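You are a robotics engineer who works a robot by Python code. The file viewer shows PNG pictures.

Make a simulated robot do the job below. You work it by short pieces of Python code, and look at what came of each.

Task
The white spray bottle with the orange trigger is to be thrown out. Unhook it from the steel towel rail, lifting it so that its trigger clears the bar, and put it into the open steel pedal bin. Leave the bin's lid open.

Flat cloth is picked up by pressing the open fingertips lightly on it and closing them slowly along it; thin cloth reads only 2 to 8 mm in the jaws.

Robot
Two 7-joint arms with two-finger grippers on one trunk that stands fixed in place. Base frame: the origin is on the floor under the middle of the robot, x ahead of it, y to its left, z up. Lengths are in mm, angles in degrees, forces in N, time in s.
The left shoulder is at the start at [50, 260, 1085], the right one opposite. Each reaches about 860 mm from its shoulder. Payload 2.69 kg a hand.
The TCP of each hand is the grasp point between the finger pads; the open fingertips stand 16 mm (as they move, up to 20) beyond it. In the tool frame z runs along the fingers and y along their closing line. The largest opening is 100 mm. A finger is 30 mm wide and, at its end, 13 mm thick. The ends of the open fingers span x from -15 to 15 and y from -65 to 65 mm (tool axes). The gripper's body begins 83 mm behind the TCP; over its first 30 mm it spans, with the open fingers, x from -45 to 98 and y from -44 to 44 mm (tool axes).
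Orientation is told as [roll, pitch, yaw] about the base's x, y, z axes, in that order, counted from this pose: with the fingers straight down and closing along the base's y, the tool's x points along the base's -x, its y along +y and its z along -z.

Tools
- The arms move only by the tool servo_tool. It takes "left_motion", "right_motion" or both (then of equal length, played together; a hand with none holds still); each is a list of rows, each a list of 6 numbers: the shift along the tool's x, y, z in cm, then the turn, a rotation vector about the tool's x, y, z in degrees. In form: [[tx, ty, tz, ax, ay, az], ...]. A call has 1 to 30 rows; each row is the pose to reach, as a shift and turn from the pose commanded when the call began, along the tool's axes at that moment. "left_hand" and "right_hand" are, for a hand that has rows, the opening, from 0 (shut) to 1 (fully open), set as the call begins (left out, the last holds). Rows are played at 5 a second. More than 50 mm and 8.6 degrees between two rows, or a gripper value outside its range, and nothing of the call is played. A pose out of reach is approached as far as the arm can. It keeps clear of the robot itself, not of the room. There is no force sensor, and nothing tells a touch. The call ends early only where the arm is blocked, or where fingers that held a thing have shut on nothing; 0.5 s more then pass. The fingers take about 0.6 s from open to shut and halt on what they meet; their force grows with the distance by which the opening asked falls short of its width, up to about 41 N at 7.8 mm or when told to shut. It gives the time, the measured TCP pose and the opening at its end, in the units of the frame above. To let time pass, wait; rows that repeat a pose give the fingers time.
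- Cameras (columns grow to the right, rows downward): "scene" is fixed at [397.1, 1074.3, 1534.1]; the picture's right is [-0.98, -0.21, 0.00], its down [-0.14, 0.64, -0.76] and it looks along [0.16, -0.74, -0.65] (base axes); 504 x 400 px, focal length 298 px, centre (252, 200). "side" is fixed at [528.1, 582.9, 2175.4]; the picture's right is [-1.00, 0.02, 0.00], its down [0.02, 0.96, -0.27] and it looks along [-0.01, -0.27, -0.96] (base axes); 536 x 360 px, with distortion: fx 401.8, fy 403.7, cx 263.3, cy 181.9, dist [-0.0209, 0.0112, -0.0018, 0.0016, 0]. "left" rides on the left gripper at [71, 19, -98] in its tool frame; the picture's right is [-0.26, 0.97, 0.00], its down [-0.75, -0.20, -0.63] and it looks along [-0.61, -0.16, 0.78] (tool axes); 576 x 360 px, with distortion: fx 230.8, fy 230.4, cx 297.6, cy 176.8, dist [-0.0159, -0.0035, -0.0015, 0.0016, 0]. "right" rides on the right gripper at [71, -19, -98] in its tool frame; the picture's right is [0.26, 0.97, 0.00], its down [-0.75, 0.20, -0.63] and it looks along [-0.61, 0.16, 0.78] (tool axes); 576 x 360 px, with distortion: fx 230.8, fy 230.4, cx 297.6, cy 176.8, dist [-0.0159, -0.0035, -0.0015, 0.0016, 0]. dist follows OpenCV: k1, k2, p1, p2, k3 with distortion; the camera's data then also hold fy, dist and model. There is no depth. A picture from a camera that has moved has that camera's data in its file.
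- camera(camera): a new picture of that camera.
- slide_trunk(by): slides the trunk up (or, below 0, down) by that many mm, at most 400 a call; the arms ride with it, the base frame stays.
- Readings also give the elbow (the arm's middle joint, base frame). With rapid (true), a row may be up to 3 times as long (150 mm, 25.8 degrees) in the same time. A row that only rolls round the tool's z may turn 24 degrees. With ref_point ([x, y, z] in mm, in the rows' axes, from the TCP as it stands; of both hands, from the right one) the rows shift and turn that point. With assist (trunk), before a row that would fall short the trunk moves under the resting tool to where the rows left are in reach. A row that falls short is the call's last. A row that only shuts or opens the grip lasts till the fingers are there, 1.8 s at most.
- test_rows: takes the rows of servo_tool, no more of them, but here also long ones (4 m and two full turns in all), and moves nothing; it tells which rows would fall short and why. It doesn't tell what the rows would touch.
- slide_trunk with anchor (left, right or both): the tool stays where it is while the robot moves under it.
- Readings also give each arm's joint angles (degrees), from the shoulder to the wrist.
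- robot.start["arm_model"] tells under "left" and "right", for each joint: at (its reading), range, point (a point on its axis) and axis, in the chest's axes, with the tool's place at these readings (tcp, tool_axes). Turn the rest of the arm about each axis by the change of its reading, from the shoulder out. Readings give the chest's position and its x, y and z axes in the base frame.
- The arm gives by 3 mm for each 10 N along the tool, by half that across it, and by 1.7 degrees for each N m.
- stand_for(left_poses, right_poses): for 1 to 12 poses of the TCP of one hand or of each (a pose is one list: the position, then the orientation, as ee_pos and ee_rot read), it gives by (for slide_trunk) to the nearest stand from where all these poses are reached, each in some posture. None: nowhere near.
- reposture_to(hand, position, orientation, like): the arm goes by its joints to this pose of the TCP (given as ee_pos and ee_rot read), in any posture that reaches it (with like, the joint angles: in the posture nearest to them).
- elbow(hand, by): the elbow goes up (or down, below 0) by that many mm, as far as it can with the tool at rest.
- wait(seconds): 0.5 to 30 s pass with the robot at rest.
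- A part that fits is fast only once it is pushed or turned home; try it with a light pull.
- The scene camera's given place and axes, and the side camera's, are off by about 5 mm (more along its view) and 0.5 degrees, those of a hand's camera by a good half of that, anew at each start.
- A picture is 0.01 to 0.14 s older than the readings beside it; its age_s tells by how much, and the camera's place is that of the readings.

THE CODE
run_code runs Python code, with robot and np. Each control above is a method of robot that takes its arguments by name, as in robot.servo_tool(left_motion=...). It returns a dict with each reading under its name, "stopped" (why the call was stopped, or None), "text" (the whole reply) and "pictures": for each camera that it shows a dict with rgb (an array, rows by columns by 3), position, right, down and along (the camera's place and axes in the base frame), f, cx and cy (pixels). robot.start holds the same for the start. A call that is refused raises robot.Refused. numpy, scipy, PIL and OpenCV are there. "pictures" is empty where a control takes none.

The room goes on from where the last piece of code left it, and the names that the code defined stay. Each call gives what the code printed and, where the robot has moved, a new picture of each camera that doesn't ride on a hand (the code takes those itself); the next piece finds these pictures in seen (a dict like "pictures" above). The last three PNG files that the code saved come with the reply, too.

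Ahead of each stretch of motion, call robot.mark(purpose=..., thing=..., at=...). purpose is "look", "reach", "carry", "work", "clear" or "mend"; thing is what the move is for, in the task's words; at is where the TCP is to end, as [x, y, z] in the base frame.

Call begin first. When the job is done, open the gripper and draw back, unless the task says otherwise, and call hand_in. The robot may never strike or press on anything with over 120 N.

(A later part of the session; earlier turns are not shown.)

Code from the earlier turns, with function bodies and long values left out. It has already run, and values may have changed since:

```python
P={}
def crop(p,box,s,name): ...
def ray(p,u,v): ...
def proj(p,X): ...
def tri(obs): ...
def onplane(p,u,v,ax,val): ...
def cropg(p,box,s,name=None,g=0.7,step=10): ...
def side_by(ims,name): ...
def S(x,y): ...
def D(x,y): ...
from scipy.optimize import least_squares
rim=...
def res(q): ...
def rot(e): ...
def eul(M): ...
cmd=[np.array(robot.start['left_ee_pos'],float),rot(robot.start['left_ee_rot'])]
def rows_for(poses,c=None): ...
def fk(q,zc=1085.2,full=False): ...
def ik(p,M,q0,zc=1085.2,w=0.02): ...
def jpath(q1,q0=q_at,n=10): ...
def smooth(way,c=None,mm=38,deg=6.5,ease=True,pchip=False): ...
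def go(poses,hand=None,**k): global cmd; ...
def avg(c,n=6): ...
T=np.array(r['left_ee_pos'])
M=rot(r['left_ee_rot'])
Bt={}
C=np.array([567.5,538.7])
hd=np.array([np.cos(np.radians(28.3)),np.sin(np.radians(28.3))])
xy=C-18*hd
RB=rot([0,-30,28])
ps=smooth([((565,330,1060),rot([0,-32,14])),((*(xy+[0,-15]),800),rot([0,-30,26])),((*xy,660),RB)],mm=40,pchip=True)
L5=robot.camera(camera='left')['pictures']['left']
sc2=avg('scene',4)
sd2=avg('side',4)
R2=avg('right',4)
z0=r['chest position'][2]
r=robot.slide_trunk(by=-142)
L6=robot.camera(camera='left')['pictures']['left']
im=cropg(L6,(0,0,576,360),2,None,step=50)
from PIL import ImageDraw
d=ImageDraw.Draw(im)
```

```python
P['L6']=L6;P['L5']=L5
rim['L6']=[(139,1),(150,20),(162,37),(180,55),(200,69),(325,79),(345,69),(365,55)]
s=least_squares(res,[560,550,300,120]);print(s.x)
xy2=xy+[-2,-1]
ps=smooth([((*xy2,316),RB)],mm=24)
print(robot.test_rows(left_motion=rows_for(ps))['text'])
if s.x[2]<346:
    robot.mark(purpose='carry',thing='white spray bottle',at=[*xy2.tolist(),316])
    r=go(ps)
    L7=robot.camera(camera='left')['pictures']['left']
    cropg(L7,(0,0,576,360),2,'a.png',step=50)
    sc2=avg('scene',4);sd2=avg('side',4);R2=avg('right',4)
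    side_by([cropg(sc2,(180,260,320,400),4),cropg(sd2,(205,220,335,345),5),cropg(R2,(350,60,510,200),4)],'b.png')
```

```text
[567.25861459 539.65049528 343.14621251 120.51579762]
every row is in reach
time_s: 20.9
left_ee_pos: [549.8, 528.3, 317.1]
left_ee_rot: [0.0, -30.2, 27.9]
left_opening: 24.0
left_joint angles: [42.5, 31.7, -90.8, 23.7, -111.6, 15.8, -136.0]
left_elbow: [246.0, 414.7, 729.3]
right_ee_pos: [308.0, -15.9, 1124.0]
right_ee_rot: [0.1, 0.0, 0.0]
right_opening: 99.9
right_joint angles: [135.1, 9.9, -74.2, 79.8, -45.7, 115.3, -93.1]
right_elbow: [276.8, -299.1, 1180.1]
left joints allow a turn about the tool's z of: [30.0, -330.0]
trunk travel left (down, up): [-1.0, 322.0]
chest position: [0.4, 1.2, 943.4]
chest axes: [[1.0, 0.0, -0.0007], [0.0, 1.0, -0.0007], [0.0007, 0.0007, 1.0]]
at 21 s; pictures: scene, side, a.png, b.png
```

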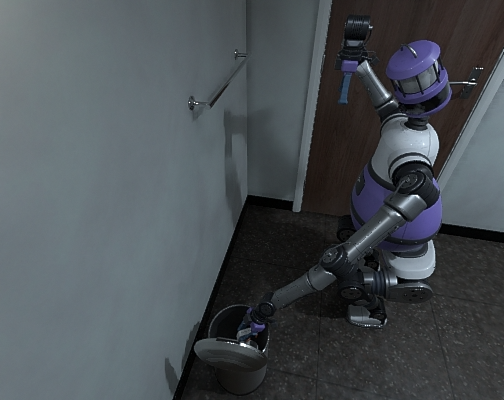

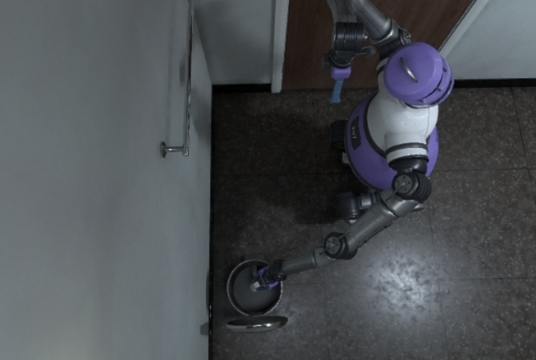

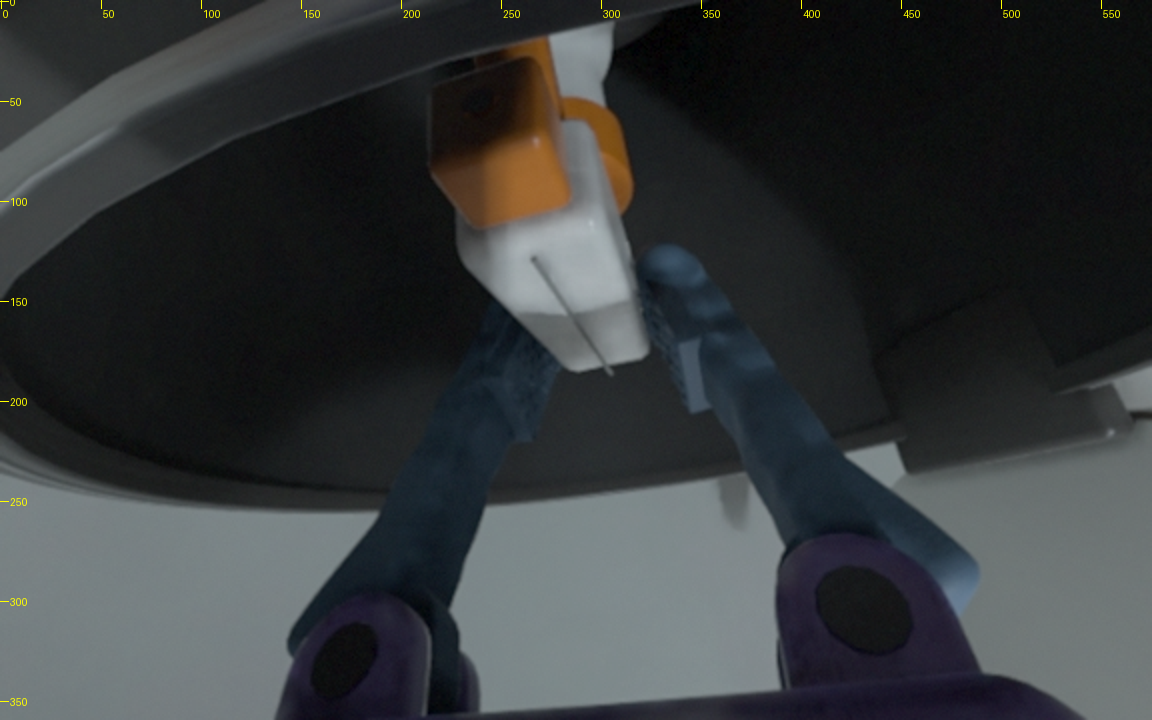

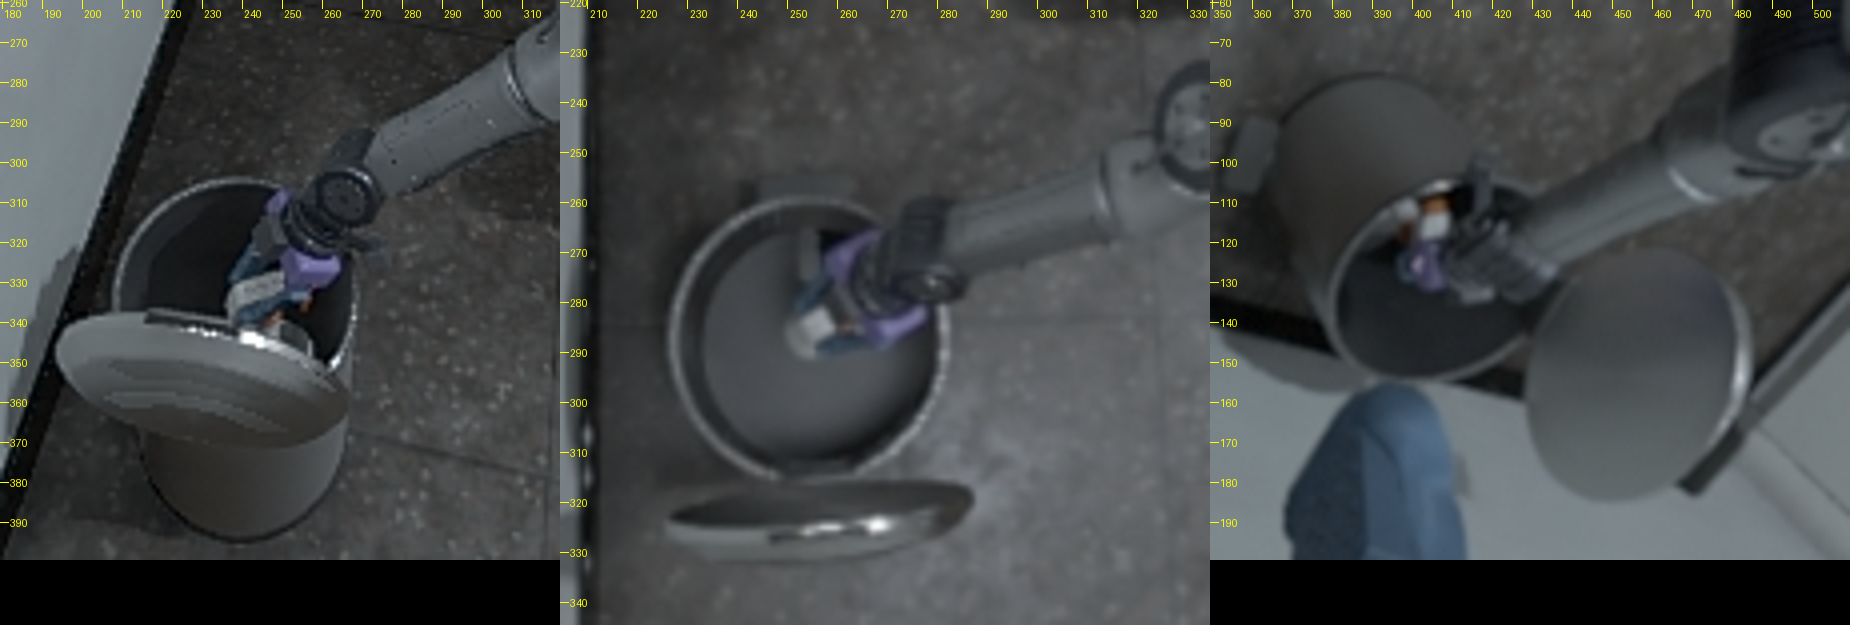

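```python
end=np.array([430,440,640.])
ps=[(cmd[0].copy(),cmd[1].copy())]*3+smooth([((*(xy2+[-8,-5]),420),RB),(end,rot([0,-25,24]))],mm=36,pchip=True)
print(robot.test_rows(left_motion=rows_for(ps))['text'])
robot.mark(purpose='clear',thing='white spray bottle',at=end.tolist())
r=go(ps,hand=1.0)
L8=robot.camera(camera='left')['pictures']['left']
cropg(L8,(0,0,576,360),2,'a.png',step=50)
sc2=avg('scene',4);sd2=avg('side',4);R2=avg('right',4)
side_by([cropg(sc2,(180,290,290,400),7),cropg(sd2,(205,245,305,345),7)],'b.png')
```

```text
every row is in reach
time_s: 25.7
left_ee_pos: [433.2, 440.3, 642.4]
left_ee_rot: [0.0, -25.1, 23.8]
left_opening: 99.9
left_joint angles: [64.0, 83.2, -84.4, 121.0, -128.2, 64.7, -107.7]
left_elbow: [102.8, 584.7, 920.1]
right_ee_pos: [307.2, -15.2, 1123.6]
right_ee_rot: [0.2, 0.0, 0.0]
right_opening: 99.9
right_joint angles: [135.1, 9.9, -74.2, 79.8, -45.7, 115.3, -93.1]
right_elbow: [276.8, -299.1, 1180.1]
left joints allow a turn about the tool's z of: [60.0, -280.0]
trunk travel left (down, up): [-1.0, 322.0]
chest position: [-0.1, 0.8, 943.4]
chest axes: [[1.0, 0.0, 0.0], [0.0, 1.0, 0.0], [0.0, 0.0, 1.0]]
at 26 s; pictures: scene, side, a.png, b.png
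```

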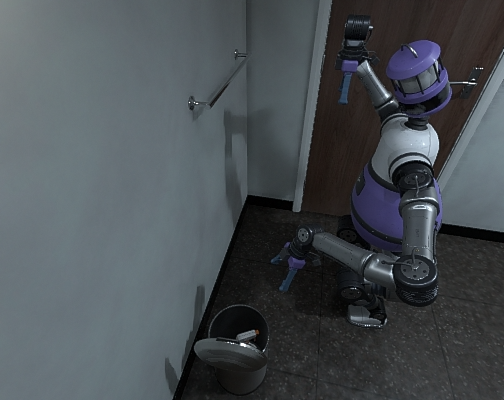

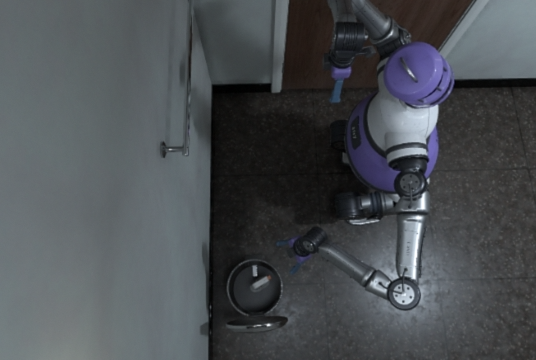

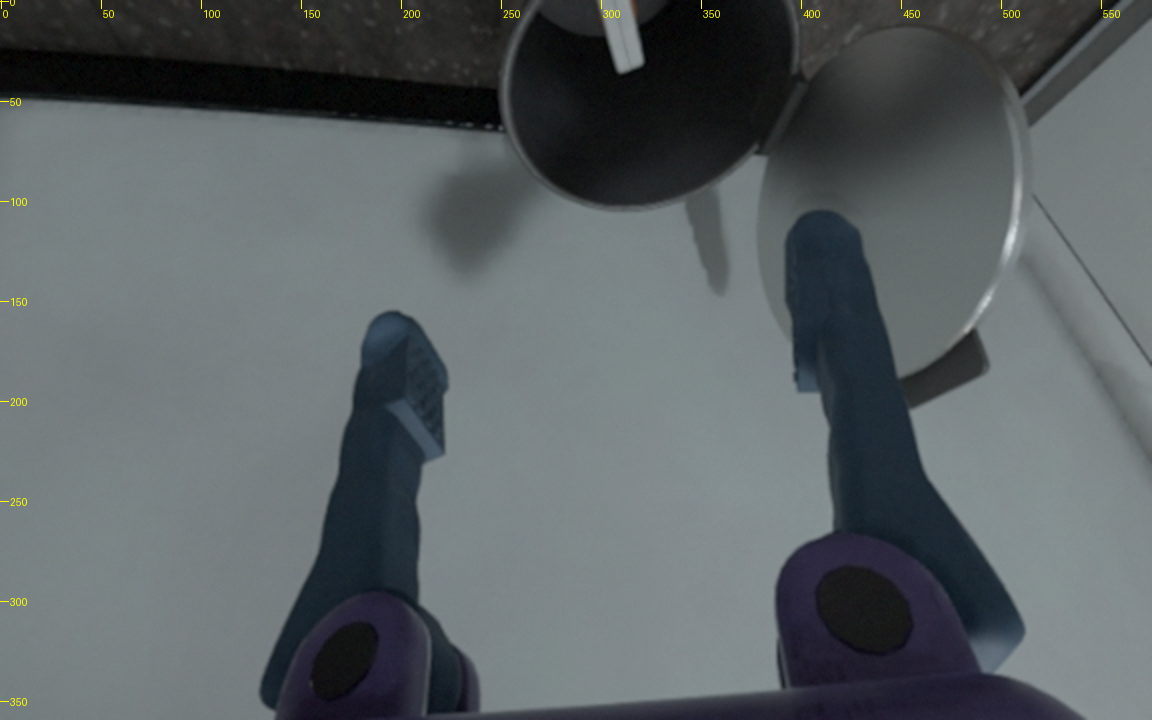

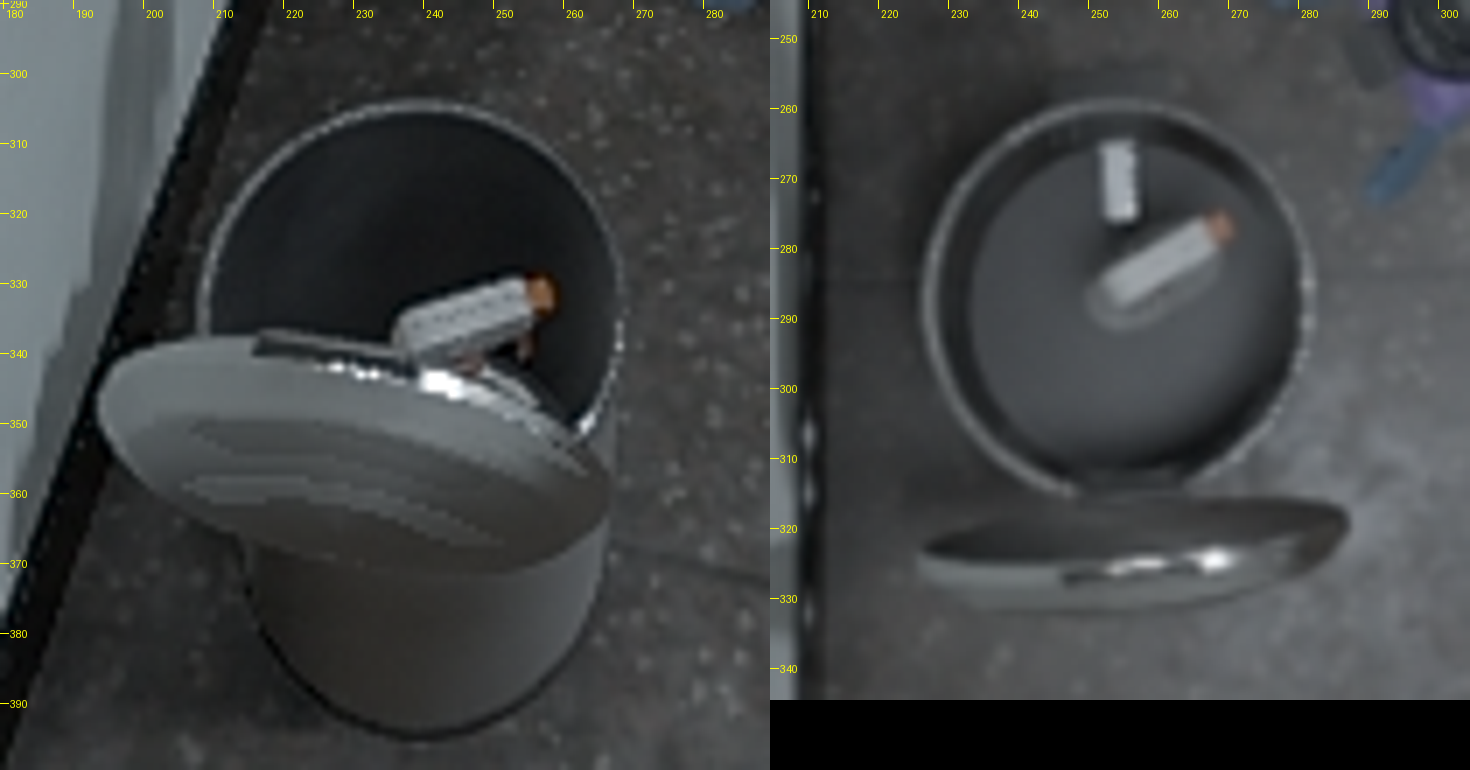

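Request:
hand_in()

```text
Handed in.
```

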